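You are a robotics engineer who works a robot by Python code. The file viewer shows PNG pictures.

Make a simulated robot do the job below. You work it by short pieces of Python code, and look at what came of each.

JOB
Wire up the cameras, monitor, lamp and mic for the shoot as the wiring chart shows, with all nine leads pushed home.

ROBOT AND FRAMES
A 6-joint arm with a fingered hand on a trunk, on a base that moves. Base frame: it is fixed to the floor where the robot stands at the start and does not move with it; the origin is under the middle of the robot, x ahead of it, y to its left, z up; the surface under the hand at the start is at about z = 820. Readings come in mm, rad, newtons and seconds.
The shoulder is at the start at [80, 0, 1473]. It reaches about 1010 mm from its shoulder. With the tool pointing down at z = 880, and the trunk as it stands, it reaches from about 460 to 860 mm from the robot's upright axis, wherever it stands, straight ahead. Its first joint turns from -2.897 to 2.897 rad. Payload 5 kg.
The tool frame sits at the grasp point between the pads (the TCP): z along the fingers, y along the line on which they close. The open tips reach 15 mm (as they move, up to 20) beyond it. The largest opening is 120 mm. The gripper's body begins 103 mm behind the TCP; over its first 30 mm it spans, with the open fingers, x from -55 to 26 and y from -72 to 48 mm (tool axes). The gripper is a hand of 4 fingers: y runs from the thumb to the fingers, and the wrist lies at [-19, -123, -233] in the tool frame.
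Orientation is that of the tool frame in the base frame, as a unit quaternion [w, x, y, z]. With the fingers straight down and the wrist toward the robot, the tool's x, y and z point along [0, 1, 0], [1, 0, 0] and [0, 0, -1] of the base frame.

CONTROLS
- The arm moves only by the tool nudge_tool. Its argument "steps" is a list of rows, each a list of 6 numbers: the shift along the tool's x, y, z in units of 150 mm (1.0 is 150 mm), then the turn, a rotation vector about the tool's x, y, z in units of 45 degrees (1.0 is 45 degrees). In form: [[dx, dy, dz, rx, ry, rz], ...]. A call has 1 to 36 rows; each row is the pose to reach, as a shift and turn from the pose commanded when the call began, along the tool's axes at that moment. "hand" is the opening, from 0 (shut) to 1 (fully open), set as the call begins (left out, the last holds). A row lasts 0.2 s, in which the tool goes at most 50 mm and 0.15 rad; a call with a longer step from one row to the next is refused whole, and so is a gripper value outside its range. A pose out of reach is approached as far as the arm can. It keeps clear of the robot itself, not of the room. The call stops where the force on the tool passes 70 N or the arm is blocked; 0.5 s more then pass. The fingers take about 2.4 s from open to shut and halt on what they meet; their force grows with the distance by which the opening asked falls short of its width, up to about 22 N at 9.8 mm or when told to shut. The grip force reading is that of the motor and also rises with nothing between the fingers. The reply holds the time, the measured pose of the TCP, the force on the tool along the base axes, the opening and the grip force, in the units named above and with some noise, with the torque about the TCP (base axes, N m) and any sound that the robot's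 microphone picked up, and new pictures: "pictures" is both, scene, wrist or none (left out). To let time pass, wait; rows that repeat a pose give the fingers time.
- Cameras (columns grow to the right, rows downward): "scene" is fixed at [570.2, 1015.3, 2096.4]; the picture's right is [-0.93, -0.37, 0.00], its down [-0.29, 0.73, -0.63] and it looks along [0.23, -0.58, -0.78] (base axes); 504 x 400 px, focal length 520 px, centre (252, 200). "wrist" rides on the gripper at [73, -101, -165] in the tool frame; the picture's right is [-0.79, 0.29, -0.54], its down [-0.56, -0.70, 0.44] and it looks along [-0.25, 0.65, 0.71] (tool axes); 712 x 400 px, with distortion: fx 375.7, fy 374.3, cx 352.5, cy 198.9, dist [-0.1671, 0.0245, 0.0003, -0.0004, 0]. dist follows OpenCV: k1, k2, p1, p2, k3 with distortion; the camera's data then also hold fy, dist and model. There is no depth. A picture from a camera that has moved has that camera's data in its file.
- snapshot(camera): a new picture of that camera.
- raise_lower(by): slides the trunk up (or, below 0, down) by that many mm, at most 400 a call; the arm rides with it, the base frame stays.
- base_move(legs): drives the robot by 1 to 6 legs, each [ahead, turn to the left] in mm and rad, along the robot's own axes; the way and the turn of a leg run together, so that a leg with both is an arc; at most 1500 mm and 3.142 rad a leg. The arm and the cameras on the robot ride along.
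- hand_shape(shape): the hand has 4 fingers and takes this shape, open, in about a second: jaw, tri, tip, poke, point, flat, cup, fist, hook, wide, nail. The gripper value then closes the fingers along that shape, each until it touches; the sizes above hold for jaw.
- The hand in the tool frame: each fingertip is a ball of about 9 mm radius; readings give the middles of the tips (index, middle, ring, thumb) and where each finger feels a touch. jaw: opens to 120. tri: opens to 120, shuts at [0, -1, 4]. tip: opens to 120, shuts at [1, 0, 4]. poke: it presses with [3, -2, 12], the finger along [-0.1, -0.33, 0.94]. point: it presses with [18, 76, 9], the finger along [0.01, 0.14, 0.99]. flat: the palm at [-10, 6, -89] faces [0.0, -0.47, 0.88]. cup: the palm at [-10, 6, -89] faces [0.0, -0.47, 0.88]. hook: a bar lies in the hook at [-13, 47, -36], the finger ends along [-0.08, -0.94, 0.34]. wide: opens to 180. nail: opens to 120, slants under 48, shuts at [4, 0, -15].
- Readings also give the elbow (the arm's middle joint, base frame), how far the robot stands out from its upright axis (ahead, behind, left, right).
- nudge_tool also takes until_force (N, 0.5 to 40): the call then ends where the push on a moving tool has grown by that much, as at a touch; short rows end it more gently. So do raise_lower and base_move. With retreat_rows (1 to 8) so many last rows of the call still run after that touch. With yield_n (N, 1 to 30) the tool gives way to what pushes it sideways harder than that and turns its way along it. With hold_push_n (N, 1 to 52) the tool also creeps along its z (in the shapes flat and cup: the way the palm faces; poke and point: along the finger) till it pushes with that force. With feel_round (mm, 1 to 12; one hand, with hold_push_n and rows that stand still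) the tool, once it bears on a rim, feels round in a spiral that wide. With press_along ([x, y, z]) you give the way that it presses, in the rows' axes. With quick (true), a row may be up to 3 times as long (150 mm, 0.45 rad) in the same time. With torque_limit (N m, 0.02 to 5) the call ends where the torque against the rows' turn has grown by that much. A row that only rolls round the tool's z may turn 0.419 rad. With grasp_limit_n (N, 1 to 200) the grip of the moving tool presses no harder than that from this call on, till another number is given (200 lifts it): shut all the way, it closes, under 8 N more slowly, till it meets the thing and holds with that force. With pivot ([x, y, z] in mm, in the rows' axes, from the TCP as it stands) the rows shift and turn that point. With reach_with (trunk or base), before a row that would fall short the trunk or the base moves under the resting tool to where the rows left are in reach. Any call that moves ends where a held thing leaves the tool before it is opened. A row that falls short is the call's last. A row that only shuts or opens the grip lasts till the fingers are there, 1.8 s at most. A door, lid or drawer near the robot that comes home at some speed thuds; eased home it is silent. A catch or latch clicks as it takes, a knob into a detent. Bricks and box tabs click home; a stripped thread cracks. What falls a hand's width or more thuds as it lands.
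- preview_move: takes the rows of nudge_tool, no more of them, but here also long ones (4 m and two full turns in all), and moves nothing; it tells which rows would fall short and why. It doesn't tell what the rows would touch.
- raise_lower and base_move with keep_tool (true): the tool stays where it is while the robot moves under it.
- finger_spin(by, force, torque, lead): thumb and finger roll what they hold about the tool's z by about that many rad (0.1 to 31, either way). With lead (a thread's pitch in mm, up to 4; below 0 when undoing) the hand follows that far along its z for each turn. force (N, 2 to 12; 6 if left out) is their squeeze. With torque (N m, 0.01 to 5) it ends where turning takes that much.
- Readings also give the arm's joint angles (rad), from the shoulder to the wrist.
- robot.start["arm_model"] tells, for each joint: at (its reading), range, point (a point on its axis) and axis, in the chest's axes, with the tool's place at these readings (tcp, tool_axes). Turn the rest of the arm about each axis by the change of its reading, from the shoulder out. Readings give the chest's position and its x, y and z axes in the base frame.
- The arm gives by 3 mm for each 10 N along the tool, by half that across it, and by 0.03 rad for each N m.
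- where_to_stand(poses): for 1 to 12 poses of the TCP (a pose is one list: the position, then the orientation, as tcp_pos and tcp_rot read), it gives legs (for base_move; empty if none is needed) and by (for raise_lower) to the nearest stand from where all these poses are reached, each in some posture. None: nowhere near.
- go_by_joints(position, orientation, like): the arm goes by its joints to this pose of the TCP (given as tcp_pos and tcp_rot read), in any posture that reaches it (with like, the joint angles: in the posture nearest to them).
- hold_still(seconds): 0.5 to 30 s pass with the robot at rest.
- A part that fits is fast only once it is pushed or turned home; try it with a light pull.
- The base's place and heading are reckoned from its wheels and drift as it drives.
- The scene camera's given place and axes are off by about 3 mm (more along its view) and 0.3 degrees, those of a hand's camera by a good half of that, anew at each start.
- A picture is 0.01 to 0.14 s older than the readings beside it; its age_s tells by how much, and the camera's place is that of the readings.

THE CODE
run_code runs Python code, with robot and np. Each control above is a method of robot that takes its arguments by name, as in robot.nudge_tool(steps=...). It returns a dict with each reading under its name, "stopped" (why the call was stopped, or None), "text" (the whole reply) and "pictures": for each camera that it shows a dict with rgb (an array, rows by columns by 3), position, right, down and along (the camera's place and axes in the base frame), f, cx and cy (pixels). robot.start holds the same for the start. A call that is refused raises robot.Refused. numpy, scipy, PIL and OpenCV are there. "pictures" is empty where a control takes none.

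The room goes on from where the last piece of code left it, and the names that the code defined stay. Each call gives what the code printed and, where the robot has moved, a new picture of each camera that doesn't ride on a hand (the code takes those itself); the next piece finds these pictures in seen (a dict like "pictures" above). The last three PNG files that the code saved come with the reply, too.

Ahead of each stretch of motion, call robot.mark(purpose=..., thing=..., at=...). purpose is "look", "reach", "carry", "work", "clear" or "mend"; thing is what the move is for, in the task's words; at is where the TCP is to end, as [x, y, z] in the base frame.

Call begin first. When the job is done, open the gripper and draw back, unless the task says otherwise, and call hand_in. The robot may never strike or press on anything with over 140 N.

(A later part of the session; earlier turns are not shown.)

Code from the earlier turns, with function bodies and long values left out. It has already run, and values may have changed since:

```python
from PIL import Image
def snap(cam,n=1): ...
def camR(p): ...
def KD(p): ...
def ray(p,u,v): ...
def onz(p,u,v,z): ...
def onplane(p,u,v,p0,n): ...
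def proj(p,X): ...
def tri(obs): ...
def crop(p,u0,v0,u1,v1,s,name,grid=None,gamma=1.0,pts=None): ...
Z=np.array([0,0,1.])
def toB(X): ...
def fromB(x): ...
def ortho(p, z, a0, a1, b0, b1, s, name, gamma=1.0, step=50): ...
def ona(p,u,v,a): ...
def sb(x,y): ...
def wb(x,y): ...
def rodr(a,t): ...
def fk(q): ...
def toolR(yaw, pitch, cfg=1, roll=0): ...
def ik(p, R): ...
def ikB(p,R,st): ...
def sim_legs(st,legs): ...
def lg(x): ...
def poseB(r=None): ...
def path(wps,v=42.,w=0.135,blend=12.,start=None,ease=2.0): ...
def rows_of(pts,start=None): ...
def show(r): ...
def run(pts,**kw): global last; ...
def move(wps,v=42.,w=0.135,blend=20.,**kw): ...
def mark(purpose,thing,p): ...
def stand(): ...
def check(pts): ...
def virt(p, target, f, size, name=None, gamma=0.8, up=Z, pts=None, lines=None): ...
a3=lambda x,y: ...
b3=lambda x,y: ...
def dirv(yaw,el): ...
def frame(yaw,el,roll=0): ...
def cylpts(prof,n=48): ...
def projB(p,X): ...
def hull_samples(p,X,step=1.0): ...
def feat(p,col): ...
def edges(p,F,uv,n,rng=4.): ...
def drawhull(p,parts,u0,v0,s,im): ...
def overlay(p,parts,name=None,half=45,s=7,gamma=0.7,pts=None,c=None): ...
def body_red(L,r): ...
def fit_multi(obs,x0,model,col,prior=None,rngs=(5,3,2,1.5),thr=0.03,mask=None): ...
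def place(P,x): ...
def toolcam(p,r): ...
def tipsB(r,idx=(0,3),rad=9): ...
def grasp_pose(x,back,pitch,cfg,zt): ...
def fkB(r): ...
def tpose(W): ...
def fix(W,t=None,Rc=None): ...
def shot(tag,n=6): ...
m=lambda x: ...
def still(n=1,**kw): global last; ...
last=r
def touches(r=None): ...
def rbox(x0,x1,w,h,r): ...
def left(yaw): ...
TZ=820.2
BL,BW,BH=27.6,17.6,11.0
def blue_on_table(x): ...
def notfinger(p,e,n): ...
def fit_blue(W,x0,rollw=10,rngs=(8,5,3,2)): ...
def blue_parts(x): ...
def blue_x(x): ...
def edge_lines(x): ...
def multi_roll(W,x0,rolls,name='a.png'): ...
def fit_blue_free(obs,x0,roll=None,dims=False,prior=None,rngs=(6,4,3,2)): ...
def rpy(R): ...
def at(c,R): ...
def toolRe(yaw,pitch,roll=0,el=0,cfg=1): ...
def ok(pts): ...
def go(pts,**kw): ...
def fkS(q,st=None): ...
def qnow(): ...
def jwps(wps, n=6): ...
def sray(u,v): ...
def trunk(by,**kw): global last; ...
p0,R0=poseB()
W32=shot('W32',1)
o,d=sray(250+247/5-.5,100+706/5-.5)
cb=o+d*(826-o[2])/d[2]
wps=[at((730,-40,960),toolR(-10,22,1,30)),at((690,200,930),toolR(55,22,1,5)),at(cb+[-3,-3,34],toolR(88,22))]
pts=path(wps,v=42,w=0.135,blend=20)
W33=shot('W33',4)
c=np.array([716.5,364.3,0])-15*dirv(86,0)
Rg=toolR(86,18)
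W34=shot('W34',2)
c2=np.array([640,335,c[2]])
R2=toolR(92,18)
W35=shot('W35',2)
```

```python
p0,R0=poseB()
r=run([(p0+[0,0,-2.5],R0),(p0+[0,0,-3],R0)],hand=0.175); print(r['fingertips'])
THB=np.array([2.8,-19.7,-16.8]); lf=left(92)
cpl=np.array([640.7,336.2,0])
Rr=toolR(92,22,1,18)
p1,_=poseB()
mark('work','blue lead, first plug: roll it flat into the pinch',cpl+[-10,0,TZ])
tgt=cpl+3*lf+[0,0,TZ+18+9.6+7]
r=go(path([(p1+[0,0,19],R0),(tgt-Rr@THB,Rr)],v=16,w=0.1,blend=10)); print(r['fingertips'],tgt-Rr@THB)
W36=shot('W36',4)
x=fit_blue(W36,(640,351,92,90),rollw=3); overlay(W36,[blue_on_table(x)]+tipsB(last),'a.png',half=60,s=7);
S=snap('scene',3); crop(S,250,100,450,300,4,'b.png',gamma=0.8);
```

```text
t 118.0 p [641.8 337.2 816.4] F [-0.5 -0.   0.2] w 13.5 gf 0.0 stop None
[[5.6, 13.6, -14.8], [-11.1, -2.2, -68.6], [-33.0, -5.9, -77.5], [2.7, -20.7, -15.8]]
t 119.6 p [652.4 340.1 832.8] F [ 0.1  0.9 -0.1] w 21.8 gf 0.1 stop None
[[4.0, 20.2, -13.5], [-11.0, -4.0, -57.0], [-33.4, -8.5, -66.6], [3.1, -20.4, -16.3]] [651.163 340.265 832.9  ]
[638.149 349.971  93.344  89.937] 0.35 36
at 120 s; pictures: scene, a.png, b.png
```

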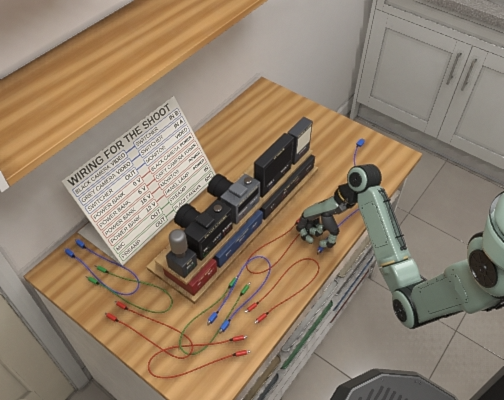

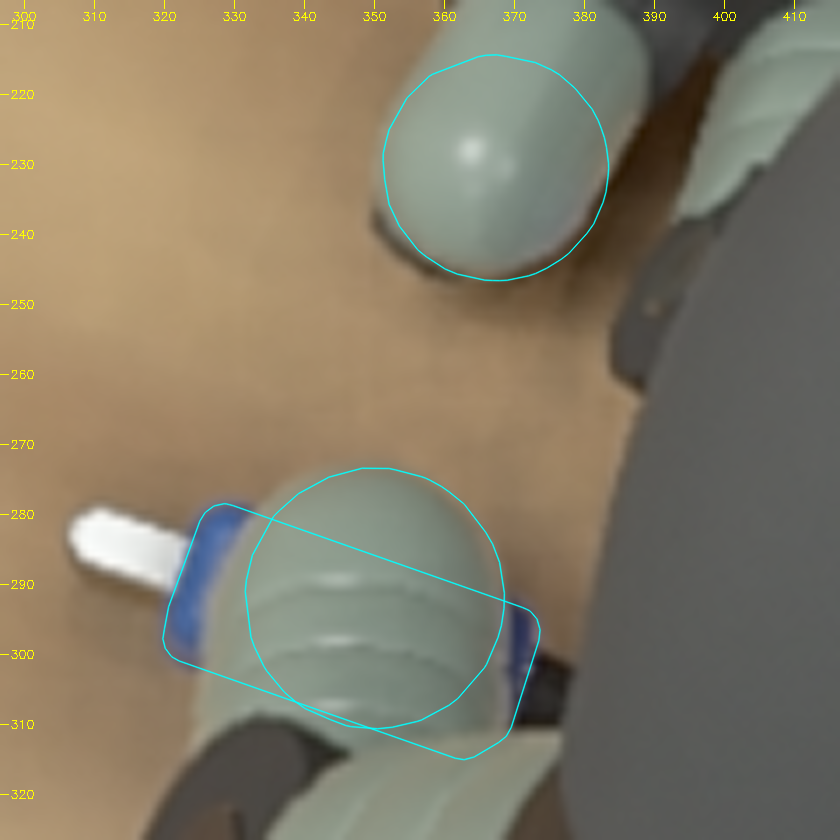

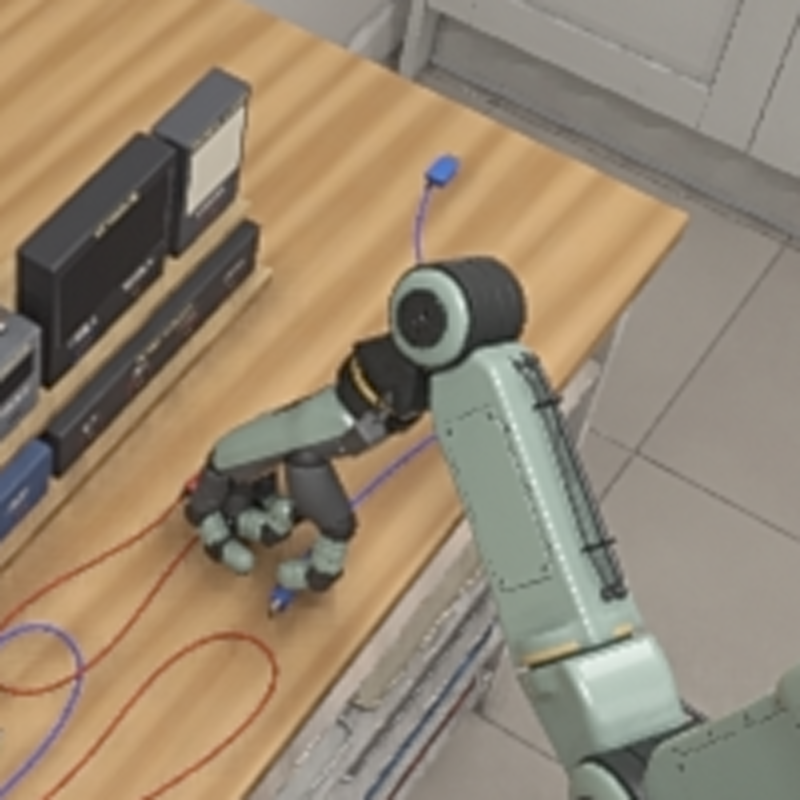

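```python
THB=np.array([3.1,-20.4,-16.3]); lf=left(93)
p0,R0=poseB(); print(p0+R0@THB)
top=np.array([638.15,350,0])-17*dirv(93.3,0)
tgt=top+4.5*lf+[0,0,TZ+18+9.6]; g=tgt-R0@THB
r=run([(g+[0,0,z],R0) for z in (4.5,2.5,1,0,-1,-2,-3,-4)],until_force=1.5); print(touches(),poseB()[0]+poseB()[1]@THB,tgt)
W37=shot('W37',2); crop(W37,290,200,420,330,6,'a.png',gamma=0.75);
```

```text
[638.258 336.314 854.616]
t 120.8 p [648.  337.1 829.3] F [ 0.6 -0.   0.3] w 21.8 gf 0.0 stop stopped in row 3: the force on the tool changed by as much as was asked; the commanded pose now lies on the row's line, as far along as the tool got
   | touch: [-, -, -, [-2.4, -12.7, -5.8]]
   | stopped in row 3: the force on the tool changed by as much as was asked; the commanded pose now lies on the row's line, as far along as the tool got
[None, None, None, array([637.4, 332.4, 837.5])] [633.738 333.406 851.09 ] [634.635 332.793 847.8  ]
at 121 s; pictures: scene, a.png
```

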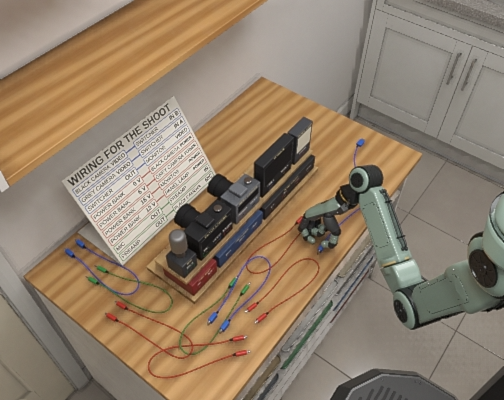

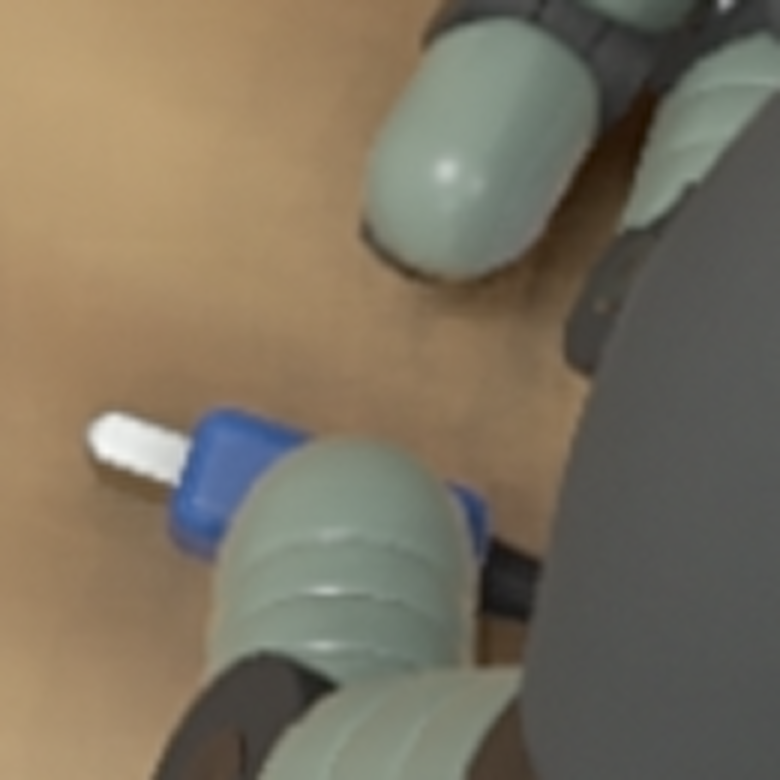

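```python
p0,R0=poseB(); base0=p0.copy()
def arc(th_,x0=3.8):
    t=np.radians(th_); return lf*(x0-(x0*np.cos(t)-18*np.sin(t)))+Z*(18*np.cos(t)+x0*np.sin(t)-18)
sh=3.6*R0[:,1]*-1   # the thumb moves inward as the pinch narrows
pts=[(base0+sh+arc(t)+[0,0,-1.2],R0) for t in (0,8,16,24,32)]
r=run(pts,hand=0.12); print(touches(),r['fingertips'],(poseB()[0]-pts[-1][0]).round(1))
W38=shot('W38',2); crop(W38,290,200,420,330,6,'a.png',gamma=0.75);
```

```text
t 122.0 p [633.5 336.9 828. ] F [0.3 0.2 0.4] w 14.8 gf 0.0 stop None
[] [[4.6, 17.8, -13.5], [-11.5, -3.7, -54.9], [-33.1, -7.6, -65.3], [2.9, -16.8, -17.6]] [-1.   0.4 -0.5]
at 122 s; pictures: scene, a.png
```

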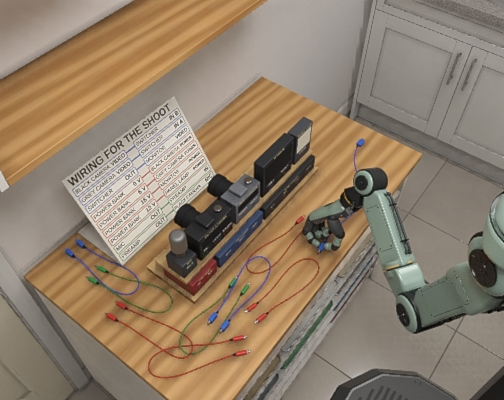

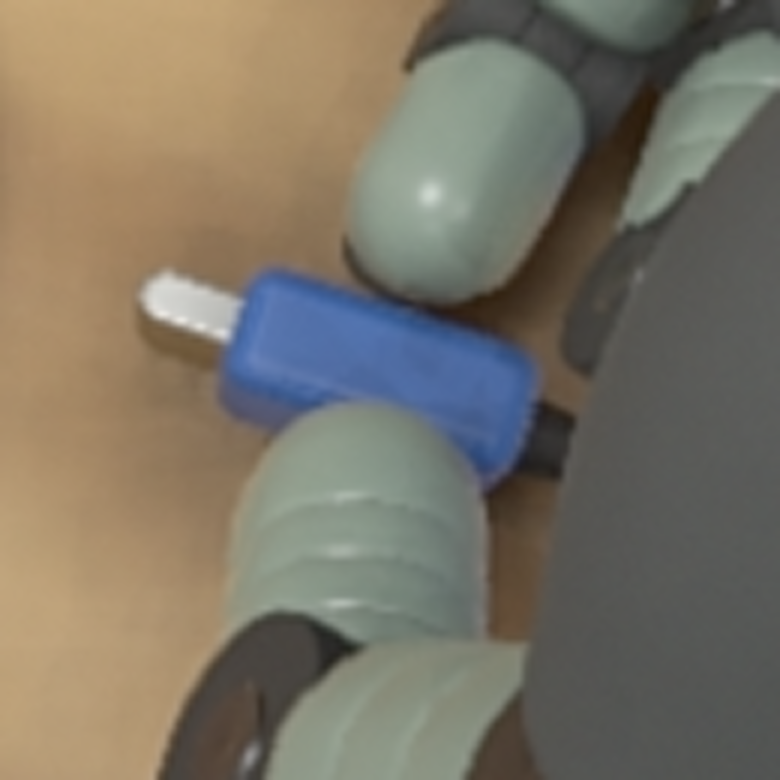

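```python
x=fit_blue(W38,(638,350,93,90),rollw=5)
p0,R0=poseB(); THB=np.array([2.9,-16.8,-17.6]); NAIL=THB+[-5.5,7.7,10.5]
top=place(np.array([[-18.,BW/2,0]]),blue_x(x))[0]; print(top,p0+R0@NAIL)
tgt=top+1.5*lf; tgt[2]=TZ+18; g=tgt-R0@NAIL
pts=[(p0+[0,0,4],R0),(g+[0,0,4],R0),(g+[0,0,2],R0)]+[(g+[0,0,z],R0) for z in (0.5,-1,-2,-3,-4)]
r=run(pts,until_force=2.0); print(touches())
W39=shot('W39',2)
def dn(R=None):
    R=poseB()[1] if R is None else R
    return [float(v) for v in R.T@(-Z)]
p0,R0=poseB()
r=run([(p0+lf*s,R0) for s in (0.5,2,4,6,8,9.5)],hold_push_n=3,press_along=dn()); print(touches(),poseB()[0]-p0)
W40=shot('W40',2); Image.fromarray(np.concatenate([crop(W,290,200,420,330,6,None,gamma=0.75) for W in (W39,W40)],1)).save('a.png')
```

```text
[636.689 350.659  95.019  91.932] 0.38 77
[638.559 332.754 837.709] [626.762 331.592 836.153]
t 124.1 p [642.4 337.4 831.3] F [-0.7  0.2  1.4] w 14.9 gf 0.1 stop stopped in row 7: the force on the tool changed by as much as was asked; the commanded pose now lies on the row's line, as far along as the tool got
   | touch: [-, -, -, [-2.0, -10.3, -6.8]]
   | stopped in row 7: the force on the tool changed by as much as was asked; the commanded pose now lies on the row's line, as far along as the tool got
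[None, None, None, array([634.5, 332.7, 839.8])]
t 125.6 p [633.8 339.1 828.4] F [ 0.3 -1.2  0.2] w 14.6 gf 0.1 stop None
[] [-8.563  1.651 -2.9  ]
at 126 s; pictures: scene, a.png
```

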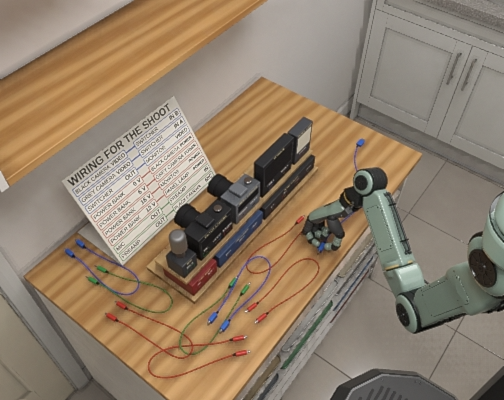

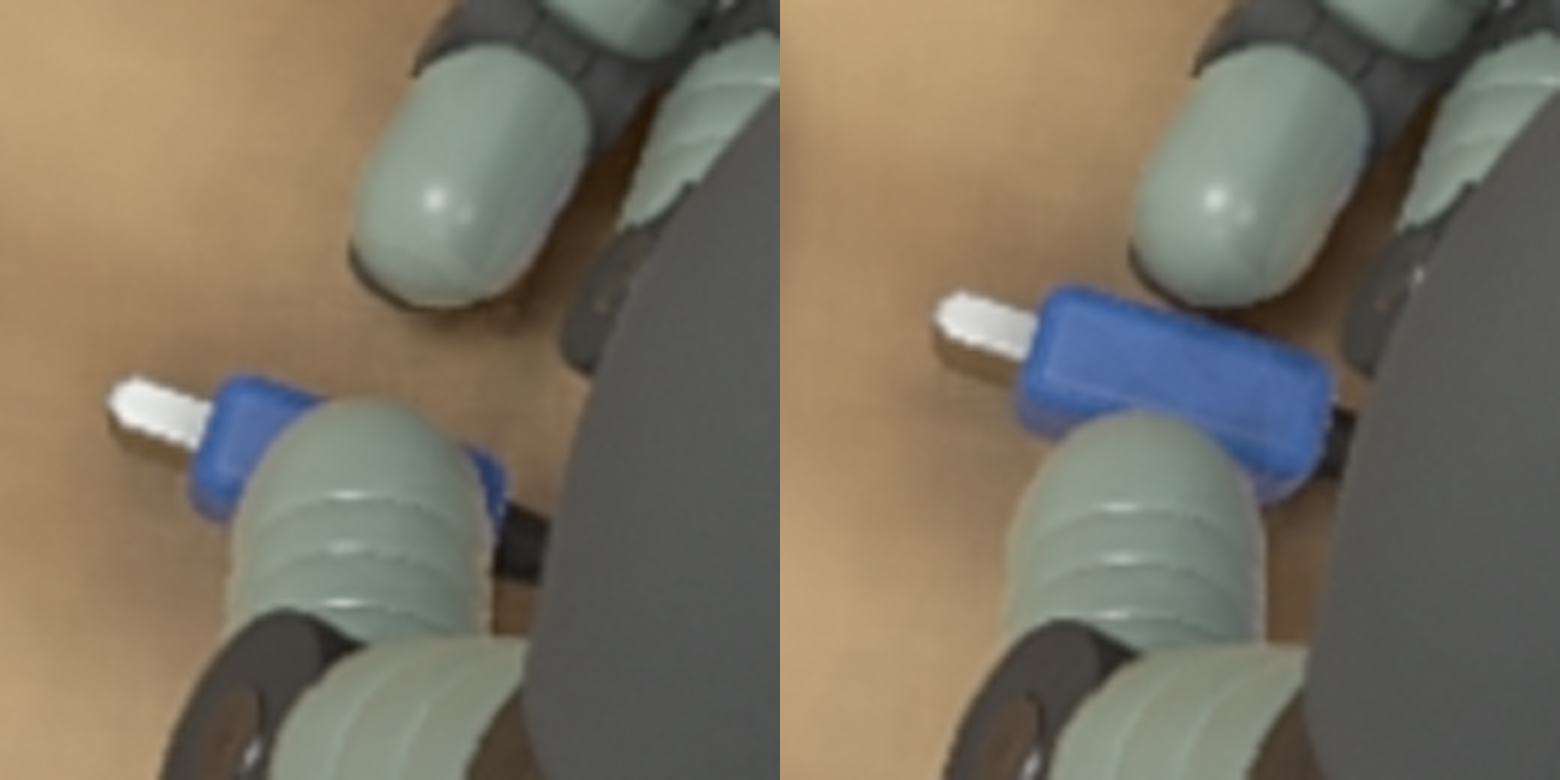

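```python
def shape(s):
    global last
    r=robot.hand_shape(shape=s); last=r; show(r); return r
p0,R0=poseB()
mark('mend','blue lead, first plug: roll it flat into the pinch',p0)
Rr=toolR(94,22,1,16)
r=go(path([(p0+[8,0,52],Rr)],v=25,blend=10))
shape('tip')
THB=np.array([0,-18.7,3.6])
tgt=np.array([639,332.5,TZ+18+9.6+9])+6*lf; g=tgt-Rr@THB
p0,_=poseB()
r=go([(p0,Rr)]*6+path([(g,Rr)],v=12,blend=10),hand=0.135); print(r['fingertips'])
W41=shot('W41',4)
x=fit_blue(W41,(637,350.6,95,90),rollw=3); overlay(W41,[blue_on_table(x)]+tipsB(last),'a.png',half=60,s=7);
```

```text
t 126.9 p [642.4 338.9 882.5] F [ 0.2 -0.   0.6] w 14.6 gf 0.1 stop None
t 127.8 p [642.7 338.9 882.6] F [-0.6 -0.5  0.3] w 115.1 gf 0.0 stop None
t 130.3 p [651.8 330.8 853.3] F [ 0.2  0.4 -0.1] w 16.8 gf 0.1 stop None
[[1.5, 14.3, 4.4], [-12.1, -4.2, -56.2], [-32.9, -8.9, -66.6], [-0.1, -17.1, 2.8]]
[637.507 349.486  91.873  90.46 ] 0.27 37
at 130 s; pictures: scene, a.png
```

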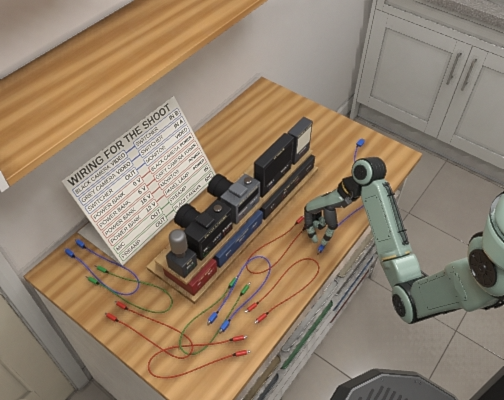

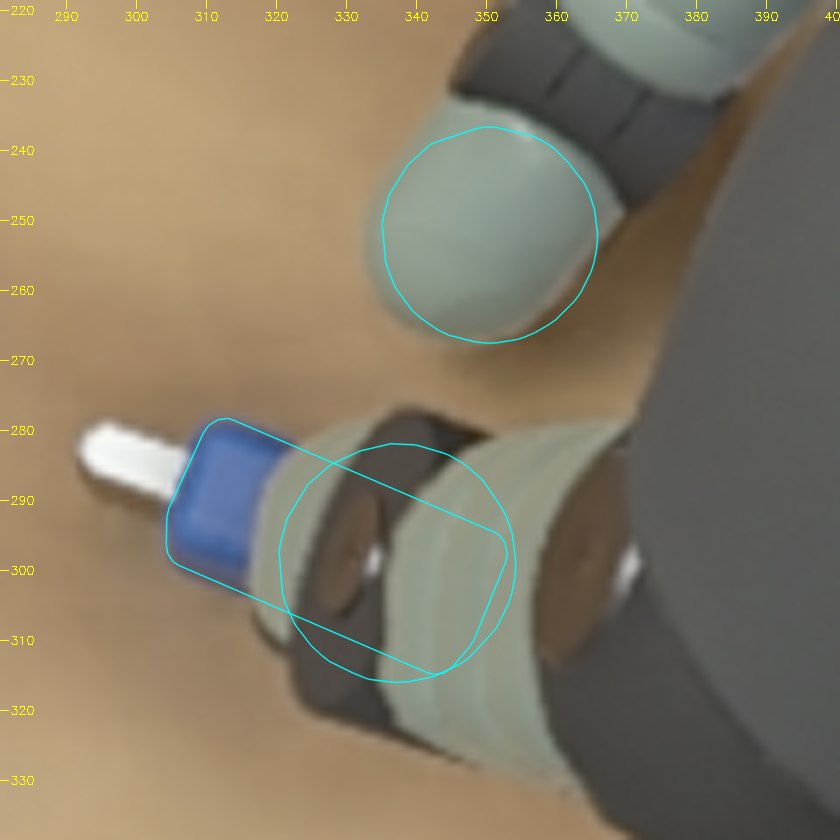

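```python
THB=np.array([-0.1,-17.1,2.8]); lf=left(93)
p0,R0=poseB()
tgt=np.array([637.3,349.8,0])-18*dirv(93,0)+5.5*lf+[0,0,TZ+18+9.4]; g=tgt-R0@THB
r=run([(g+[0,0,z],R0) for z in (5,3,1.5,0,-1,-2,-3,-4)],until_force=2.0); print(touches(),poseB()[0]+poseB()[1]@THB,tgt)
W42=shot('W42',2)
p0,R0=poseB()
r=run([(p0+lf*s,R0) for s in (0.5,2,4,6,8,10,11)],hold_push_n=3,press_along=dn()); print(touches(),poseB()[0]-p0)
W43=shot('W43',2); Image.fromarray(np.concatenate([crop(W,280,210,410,340,6,None,gamma=0.75) for W in (W42,W43)],1)).save('a.png')
```

```text
t 132.3 p [650.1 331.4 845.9] F [-0.4 -0.2  2.5] w 17.4 gf 0.0 stop stopped in row 7: the force on the tool changed by as much as was asked; the commanded pose now lies on the row's line, as far along as the tool got
   | touch: [-, -, -, [-3.6, -15.0, 10.9]]
   | stopped in row 7: the force on the tool changed by as much as was asked; the commanded pose now lies on the row's line, as far along as the tool got
[None, None, None, array([632.5, 330.8, 839.1])] [632.93  331.086 848.115] [632.75  331.537 847.6  ]
t 134.2 p [638.6 331.3 845. ] F [-0.1  0.3  0.8] w 16.4 gf 0.1 stop None
   | touch: [-, -, -, [-2.6, -11.5, 8.4]]
[None, None, None, array([625.1, 331. , 839.7])] [-11.498  -0.106  -0.9  ]
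at 134 s; pictures: scene, a.png
```

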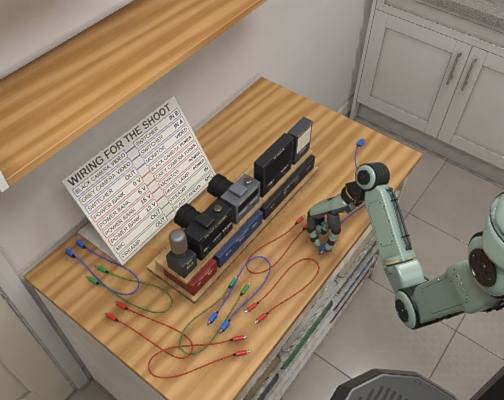

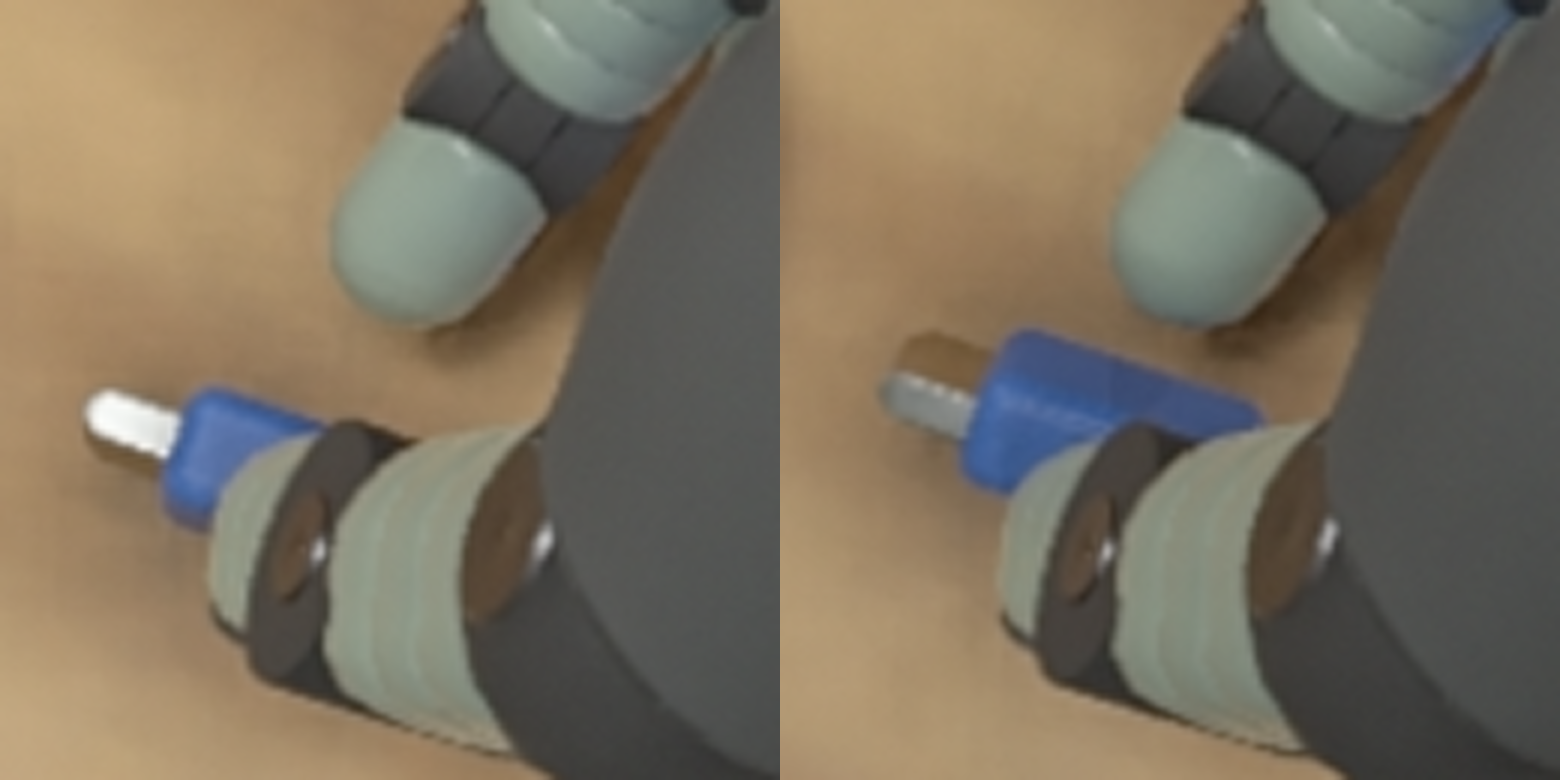

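```python
p0,R0=poseB()
r=run([(p0+lf*s+[0,0,z],R0) for s,z in ((1.5,-0.5),(3,-1),(4.5,-1.7),(6,-2.6),(7,-3.4))]); print(touches(),poseB()[0]-p0,poseB()[0]+poseB()[1]@THB)
W44=shot('W44',2); crop(W44,280,210,410,340,6,'a.png',gamma=0.75);
```

```text
t 135.3 p [632.7 331.5 839.2] F [-0.2  0.3 -0.2] w 16.4 gf 0.0 stop None
[] [-5.878  0.223 -5.8  ] [615.548 331.185 841.36 ]
at 135 s; pictures: scene, a.png
```

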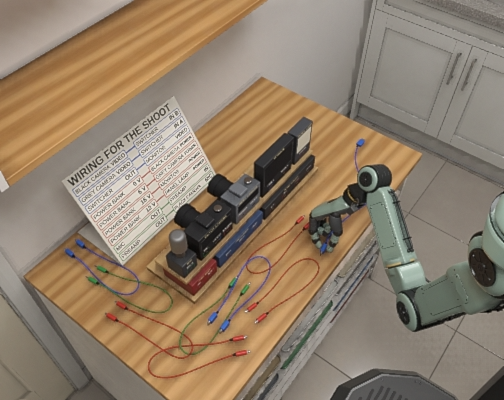

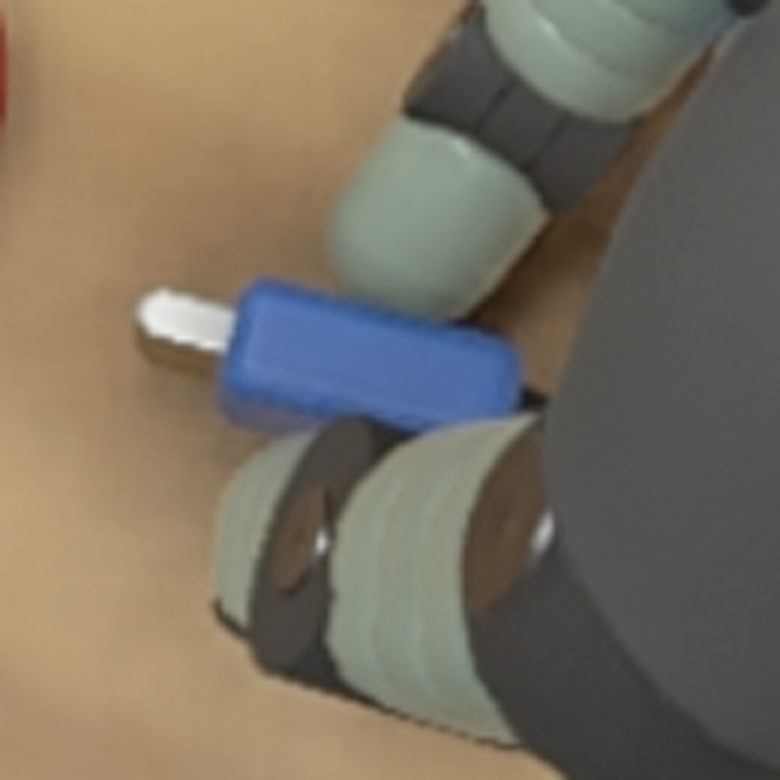

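```python
x=fit_blue(W44,(635,350,88,90),rollw=5); XB=blue_x(x)
p0,R0=poseB(); yaw=x[2]; lf=left(yaw)
Rr=toolR(yaw,22,1,12); THB=np.array([0,-20.6,3.2])
tgt=place(np.array([[-18.,0,0]]),XB)[0]+5.5*lf; tgt[2]=TZ+18.5+9.4; g=tgt-Rr@THB
pts=[(p0+[-1,0,6],R0),(p0+[0,0,12],R0),(g+[0,0,7],Rr),(g+[0,0,4],Rr)]+[(g+[0,0,z],Rr) for z in (2,0,-1.5,-3,-4.5)]
r=run(pts,hand=21/120,until_force=2.0); print(touches(),r['fingertips'],poseB()[0]+poseB()[1]@THB,tgt)
W45=shot('W45',2); crop(W45,280,210,410,340,6,'a.png',gamma=0.75);
```

```text
[629.622 348.924 103.089  64.179] 0.29 57
Traceback (most recent call last):
  File "code63", line 7, in <module>
    r=run(pts,hand=21/120,until_force=2.0); print(touches(),r['fingertips'],poseB()[0]+poseB()[1]@THB,tgt)
  File "code8", line 37, in run
    r=robot.nudge_tool(steps=rows,**kw); last=r; show(r); return r
Refused: row 3 steps farther than a row can; nothing moved
at 135 s; pictures: scene
```

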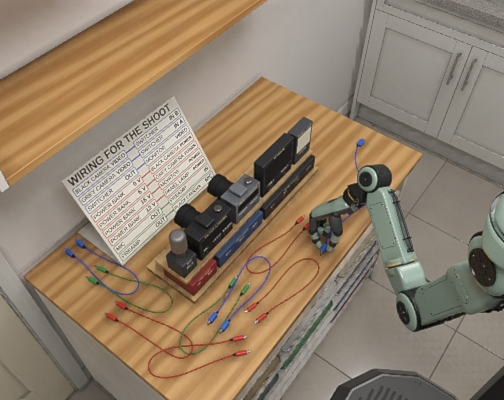

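```python
xs=multi_roll(W44,(630,349,103),(90,80,68))
```

```text
[629.454 348.775 101.528  90.005] 0.39 63
[630.346 349.213 101.746  80.   ] 0.25 45
[630.02  349.109 102.692  67.995] 0.22 53
at 135 s; pictures: a.png
```

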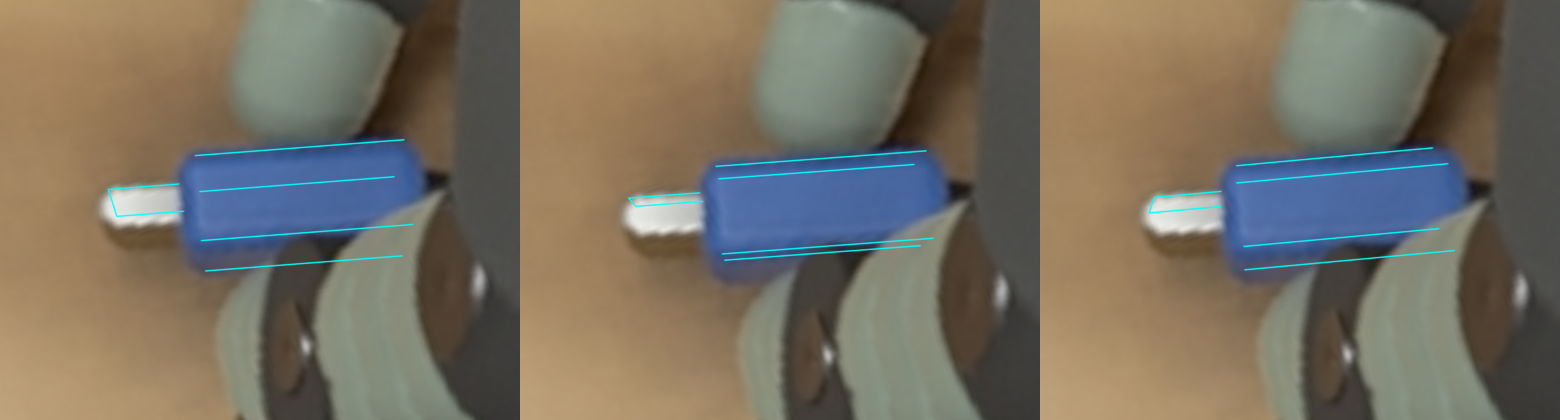

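```python
XB=xs[0]; p0,R0=poseB(); yaw=XB[3]; lf=left(yaw)
Rr=toolR(yaw,22,1,12); THB=np.array([0,-20.6,3.2])
tgt=place(np.array([[-18.,0,0]]),XB)[0]+5.5*lf; tgt[2]=TZ+18.5+9.4; g=tgt-Rr@THB
pts=path([(p0+[-1,0,12],R0),(g+[0,0,5],Rr)],v=8,w=0.08,blend=8)+[(g+[0,0,z],Rr) for z in (2.5,0.5,-1,-2.5,-4)]
r=run(pts,hand=21/120,until_force=2.0); print(touches(),r['fingertips'],poseB()[0]+poseB()[1]@THB,tgt)
W45=shot('W45',2); crop(W45,280,210,410,340,6,'a.png',gamma=0.75);
```

```text
t 138.1 p [648.  333.1 846.9] F [ 0.  -0.1  1.4] w 21.6 gf 0.0 stop stopped in row 10: the force on the tool changed by as much as was asked; the commanded pose now lies on the row's line, as far along as the tool got
   | touch: [-, -, -, [-3.4, -18.7, 11.7]]
   | stopped in row 10: the force on the tool changed by as much as was asked; the commanded pose now lies on the row's line, as far along as the tool got
[None, None, None, array([627.3, 330.3, 839. ])] [[1.1, 19.0, 4.7], [-12.1, -4.2, -56.2], [-33.3, -7.8, -64.5], [-0.7, -20.6, 4.6]] [627.359 330.229 848.319] [627.662 330.039 848.1  ]
at 138 s; pictures: scene, a.png
```

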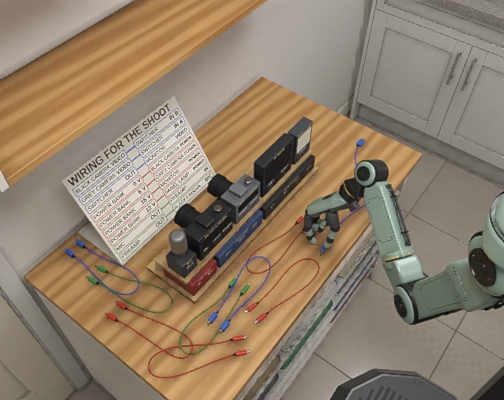

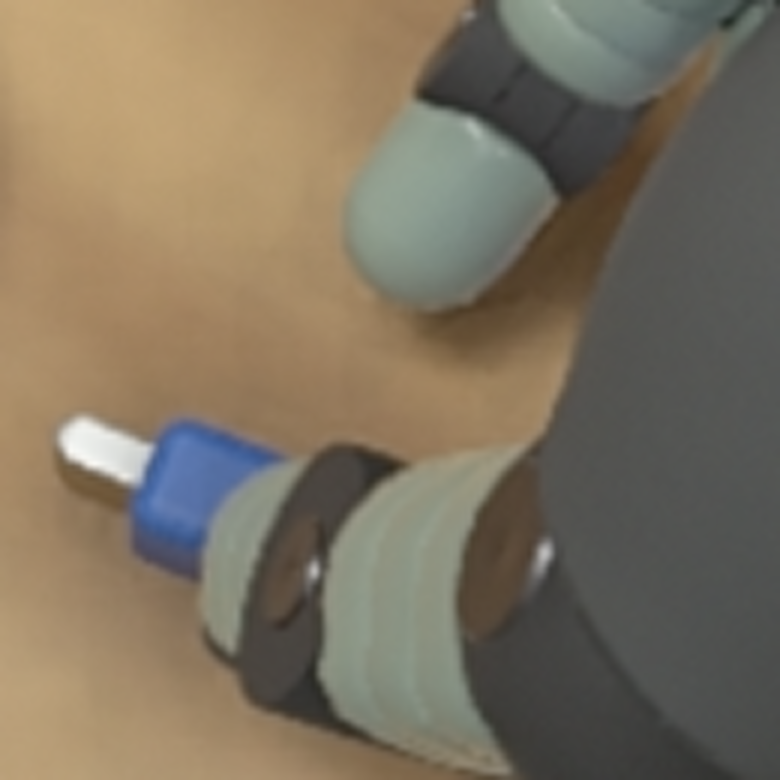

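```python
p0,R0=poseB()
r=run([(p0+lf*s,R0) for s in (0.5,2,4,6,8,10,12,13.5,15,16,17,17,17)],hold_push_n=2.5,press_along=dn()); print(touches(),poseB()[0]-p0,poseB()[0]+poseB()[1]@THB)
W46=shot('W46',2); crop(W46,280,210,410,340,6,'a.png',gamma=0.75);
```

```text
t 141.0 p [632.5 329.3 840.2] F [ 0.5 -0.5 -0.5] w 22.0 gf 0.1 stop None
   | mean force: [-0.07, -0.39, -0.31]
[] [-15.445  -3.808  -6.7  ] [611.914 326.421 841.619]
at 141 s; pictures: scene, a.png
```

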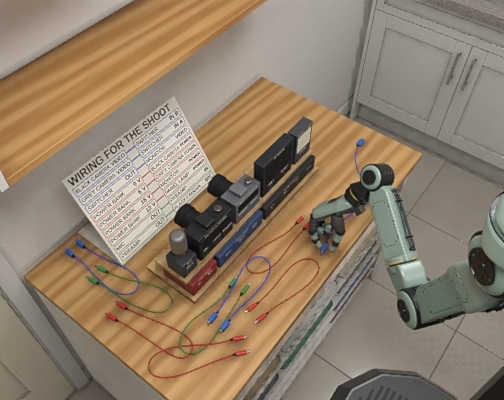

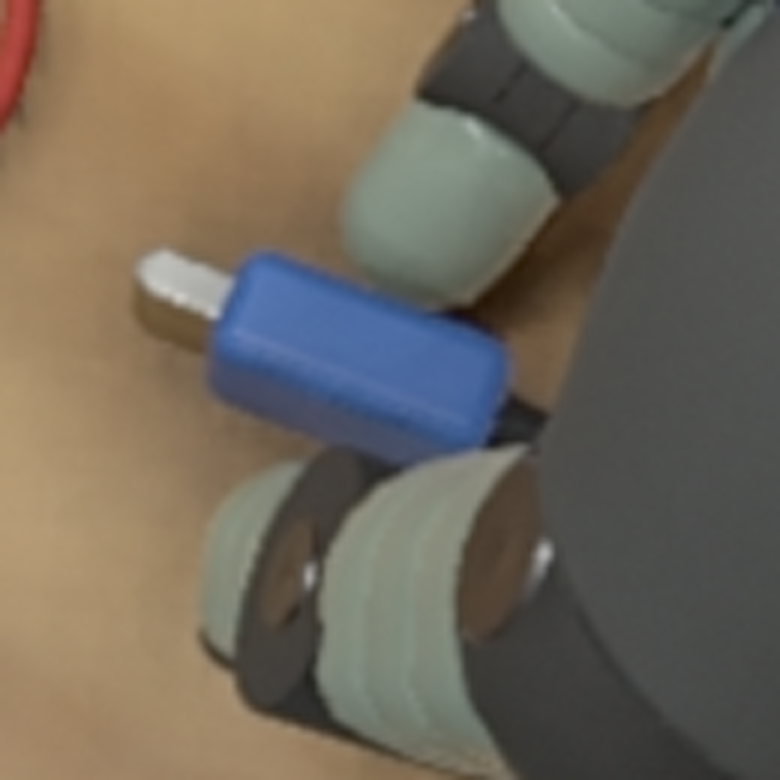

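```python
x=fit_blue(W46,(629,349,98,90),rollw=0.5); XB=blue_x(x)
p0,R0=poseB(); yaw=x[2]; lf=left(yaw)
Rr=toolR(yaw,22,1,-2); THB=np.array([-0.4,-20.6,3.8])
tgt=place(np.array([[-18.,0,0]]),XB)[0]-0.2*lf; tgt[2]=TZ+18.8+9.4; g=tgt-Rr@THB
pts=path([(p0+[0,0,11],R0),(g+[0,0,5],Rr)],v=9,w=0.08,blend=8)+[(g+[0,0,z],Rr) for z in (2.5,0.5,-1,-2.5,-4)]
r=run(pts,until_force=2.0); print(touches(),r['fingertips'],poseB()[0]+poseB()[1]@THB,tgt)
W47=shot('W47',2); crop(W47,280,210,410,340,6,'a.png',gamma=0.75);
```

```text
[629.99  348.442 102.098  91.108] 0.31 75
t 143.4 p [653.3 333.6 856.2] F [ 0.6 -0.3  1.1] w 21.9 gf 0.1 stop stopped in row 9: the force on the tool changed by as much as was asked; the commanded pose now lies on the row's line, as far along as the tool got
   | touch: [-, -, -, [-8.4, -23.4, 13.8]]
   | stopped in row 9: the force on the tool changed by as much as was asked; the commanded pose now lies on the row's line, as far along as the tool got
[None, None, None, array([631.6, 326. , 839.5])] [[1.1, 19.0, 4.7], [-12.1, -4.2, -56.2], [-33.3, -7.8, -64.5], [0.7, -20.3, 3.8]] [633.13  330.199 851.791] [633.958 330.884 848.4  ]
at 143 s; pictures: scene, a.png
```

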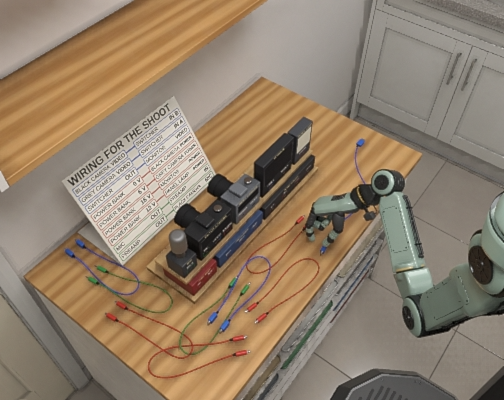

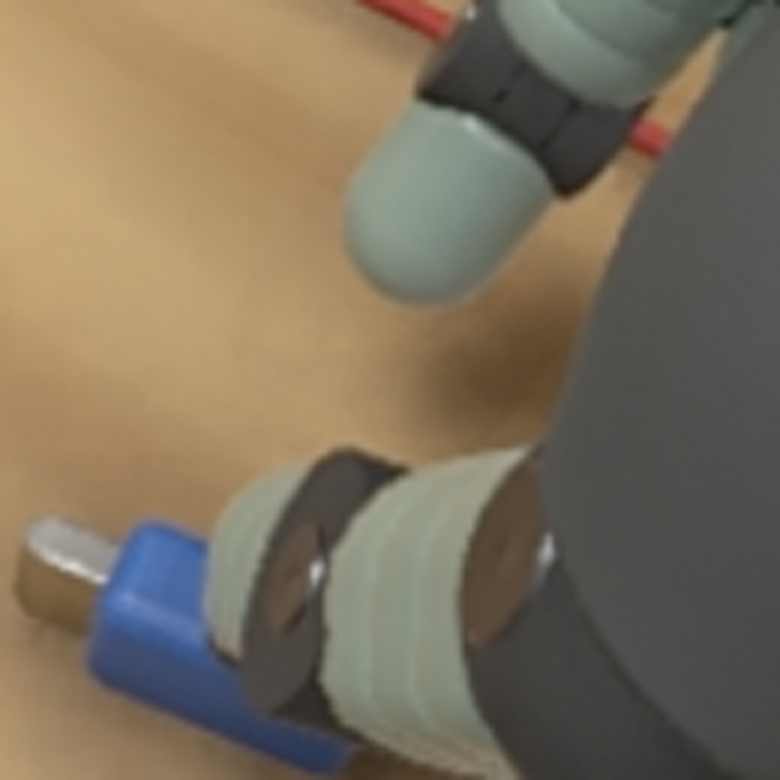

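```python
Rr=toolR(yaw,22,1,17); THB=np.array([0.2,-20.4,3.8])
tgt=place(np.array([[-18.,0,0]]),XB)[0]+1.0*lf; tgt[2]=TZ+18.8+9.4; g=tgt-Rr@THB
p0,R0=poseB()
pts=path([(g+[0,0,5],Rr)],v=9,w=0.08,blend=8)+[(g+[0,0,z],Rr) for z in (2.5,0.5,-1,-2.5,-4)]
r=run(pts,until_force=2.0); print(touches(),r['fingertips'],poseB()[0]+poseB()[1]@THB,tgt)
W48=shot('W48',2); crop(W48,280,210,410,340,6,'a.png',gamma=0.75);
```

```text
t 145.9 p [653.7 332.6 845.5] F [-0.2 -0.6  1.5] w 21.7 gf 0.0 stop stopped in row 10: the force on the tool changed by as much as was asked; the commanded pose now lies on the row's line, as far along as the tool got
   | touch: [-, -, -, [-4.0, -19.0, 11.8]]
   | stopped in row 10: the force on the tool changed by as much as was asked; the commanded pose now lies on the row's line, as far along as the tool got
[None, None, None, array([632.3, 328.8, 839.1])] [[1.1, 19.0, 4.7], [-12.1, -4.2, -56.2], [-33.3, -7.8, -64.5], [-0.7, -20.7, 4.3]] [633.307 329.881 848.092] [632.785 330.632 848.4  ]
at 146 s; pictures: scene, a.png
```

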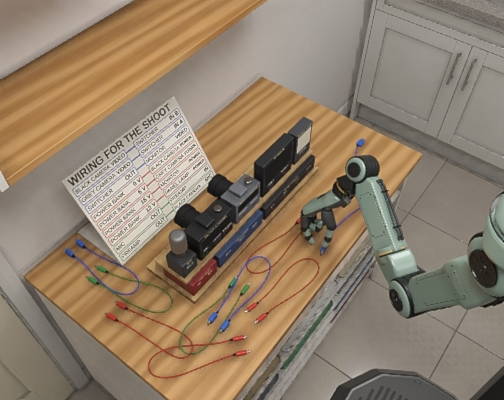

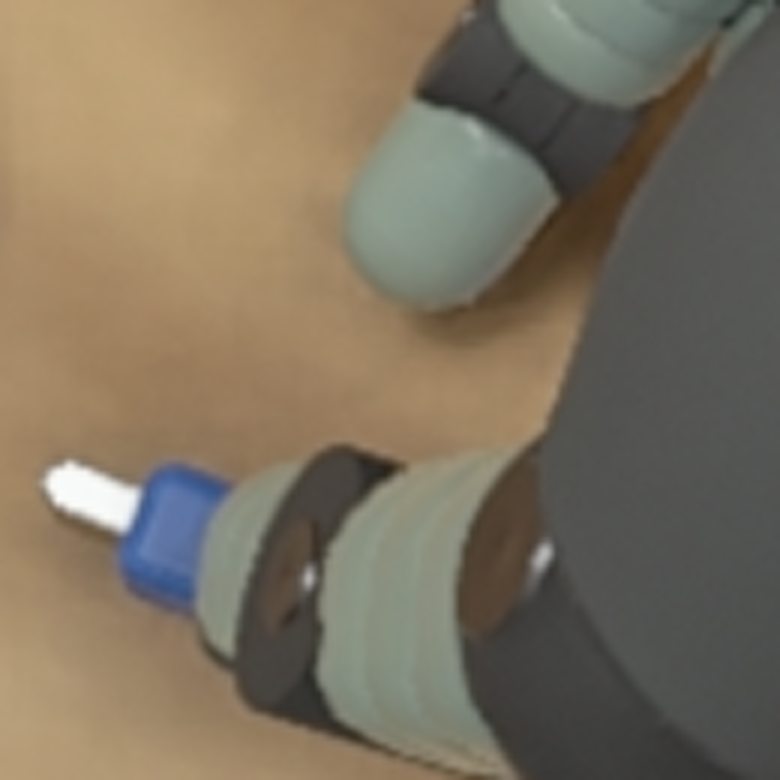

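```python
p0,R0=poseB()
r=run([(p0+lf*s,R0) for s in (0.5,2.5,5,7.5,10,12.5,15,17,18.5)],hold_push_n=2.5,press_along=dn()); print(touches(),poseB()[0]-p0,poseB()[0]+poseB()[1]@THB)
W49=shot('W49',2); crop(W49,280,210,410,340,6,'a.png',gamma=0.75);
```

```text
t 148.1 p [634.9 329.6 841.6] F [-0.6 -0.3  0.3] w 22.7 gf 0.0 stop None
[] [-18.793  -2.98   -3.9  ] [614.512 326.875 844.152]
at 148 s; pictures: scene, a.png
```

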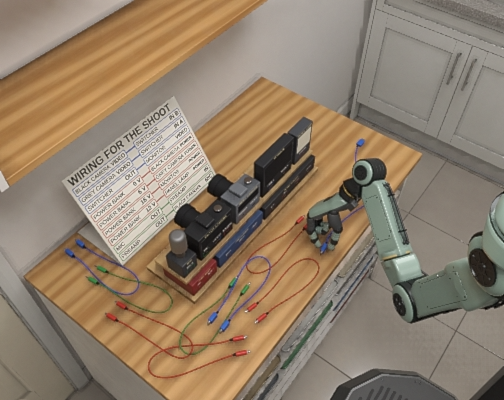

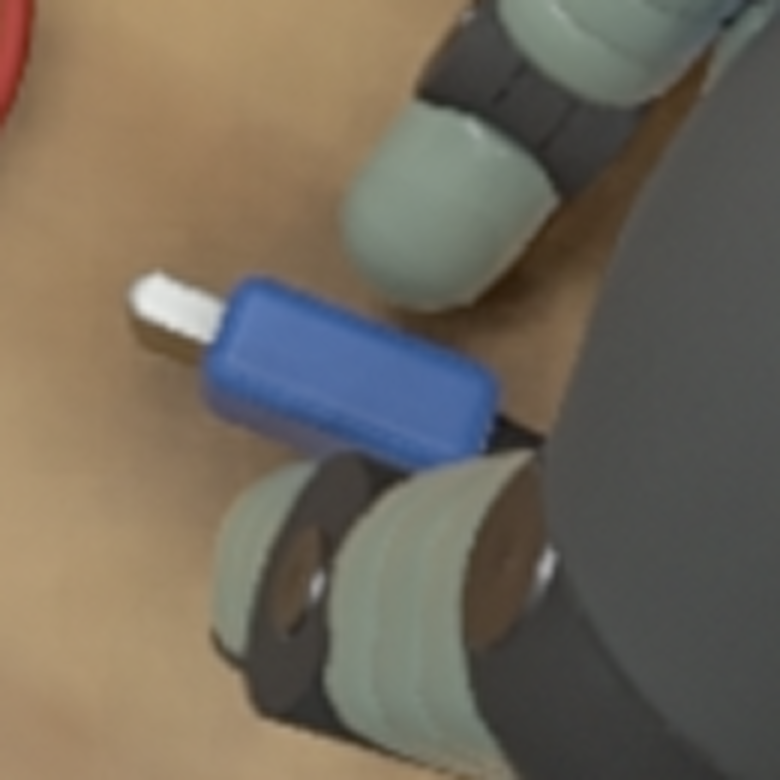

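```python
print('W42'); xs=multi_roll(W42,(637.3,349.8,93),(90,),name='c.png')
print('W43'); xs=multi_roll(W43,(631,349.8,95),(70,58,46),name='a.png')
print('W49'); xs=multi_roll(W49,(629,348,98),(90,),name='c.png')
S=snap('scene',8); crop(S,320,120,400,200,10,'b.png',gamma=0.8);
```

```text
W42
[637.018 348.084  98.26   90.002] 0.27 69
W43
[632.569 348.828  96.419  69.998] 0.13 74
[630.943 348.902  97.467  57.991] 0.43 86
[630.531 348.222  96.048  46.006] 0.24 91
W49
[629.704 347.972 102.1    90.008] 0.33 86
at 148 s; pictures: a.png, c.png, b.png
```

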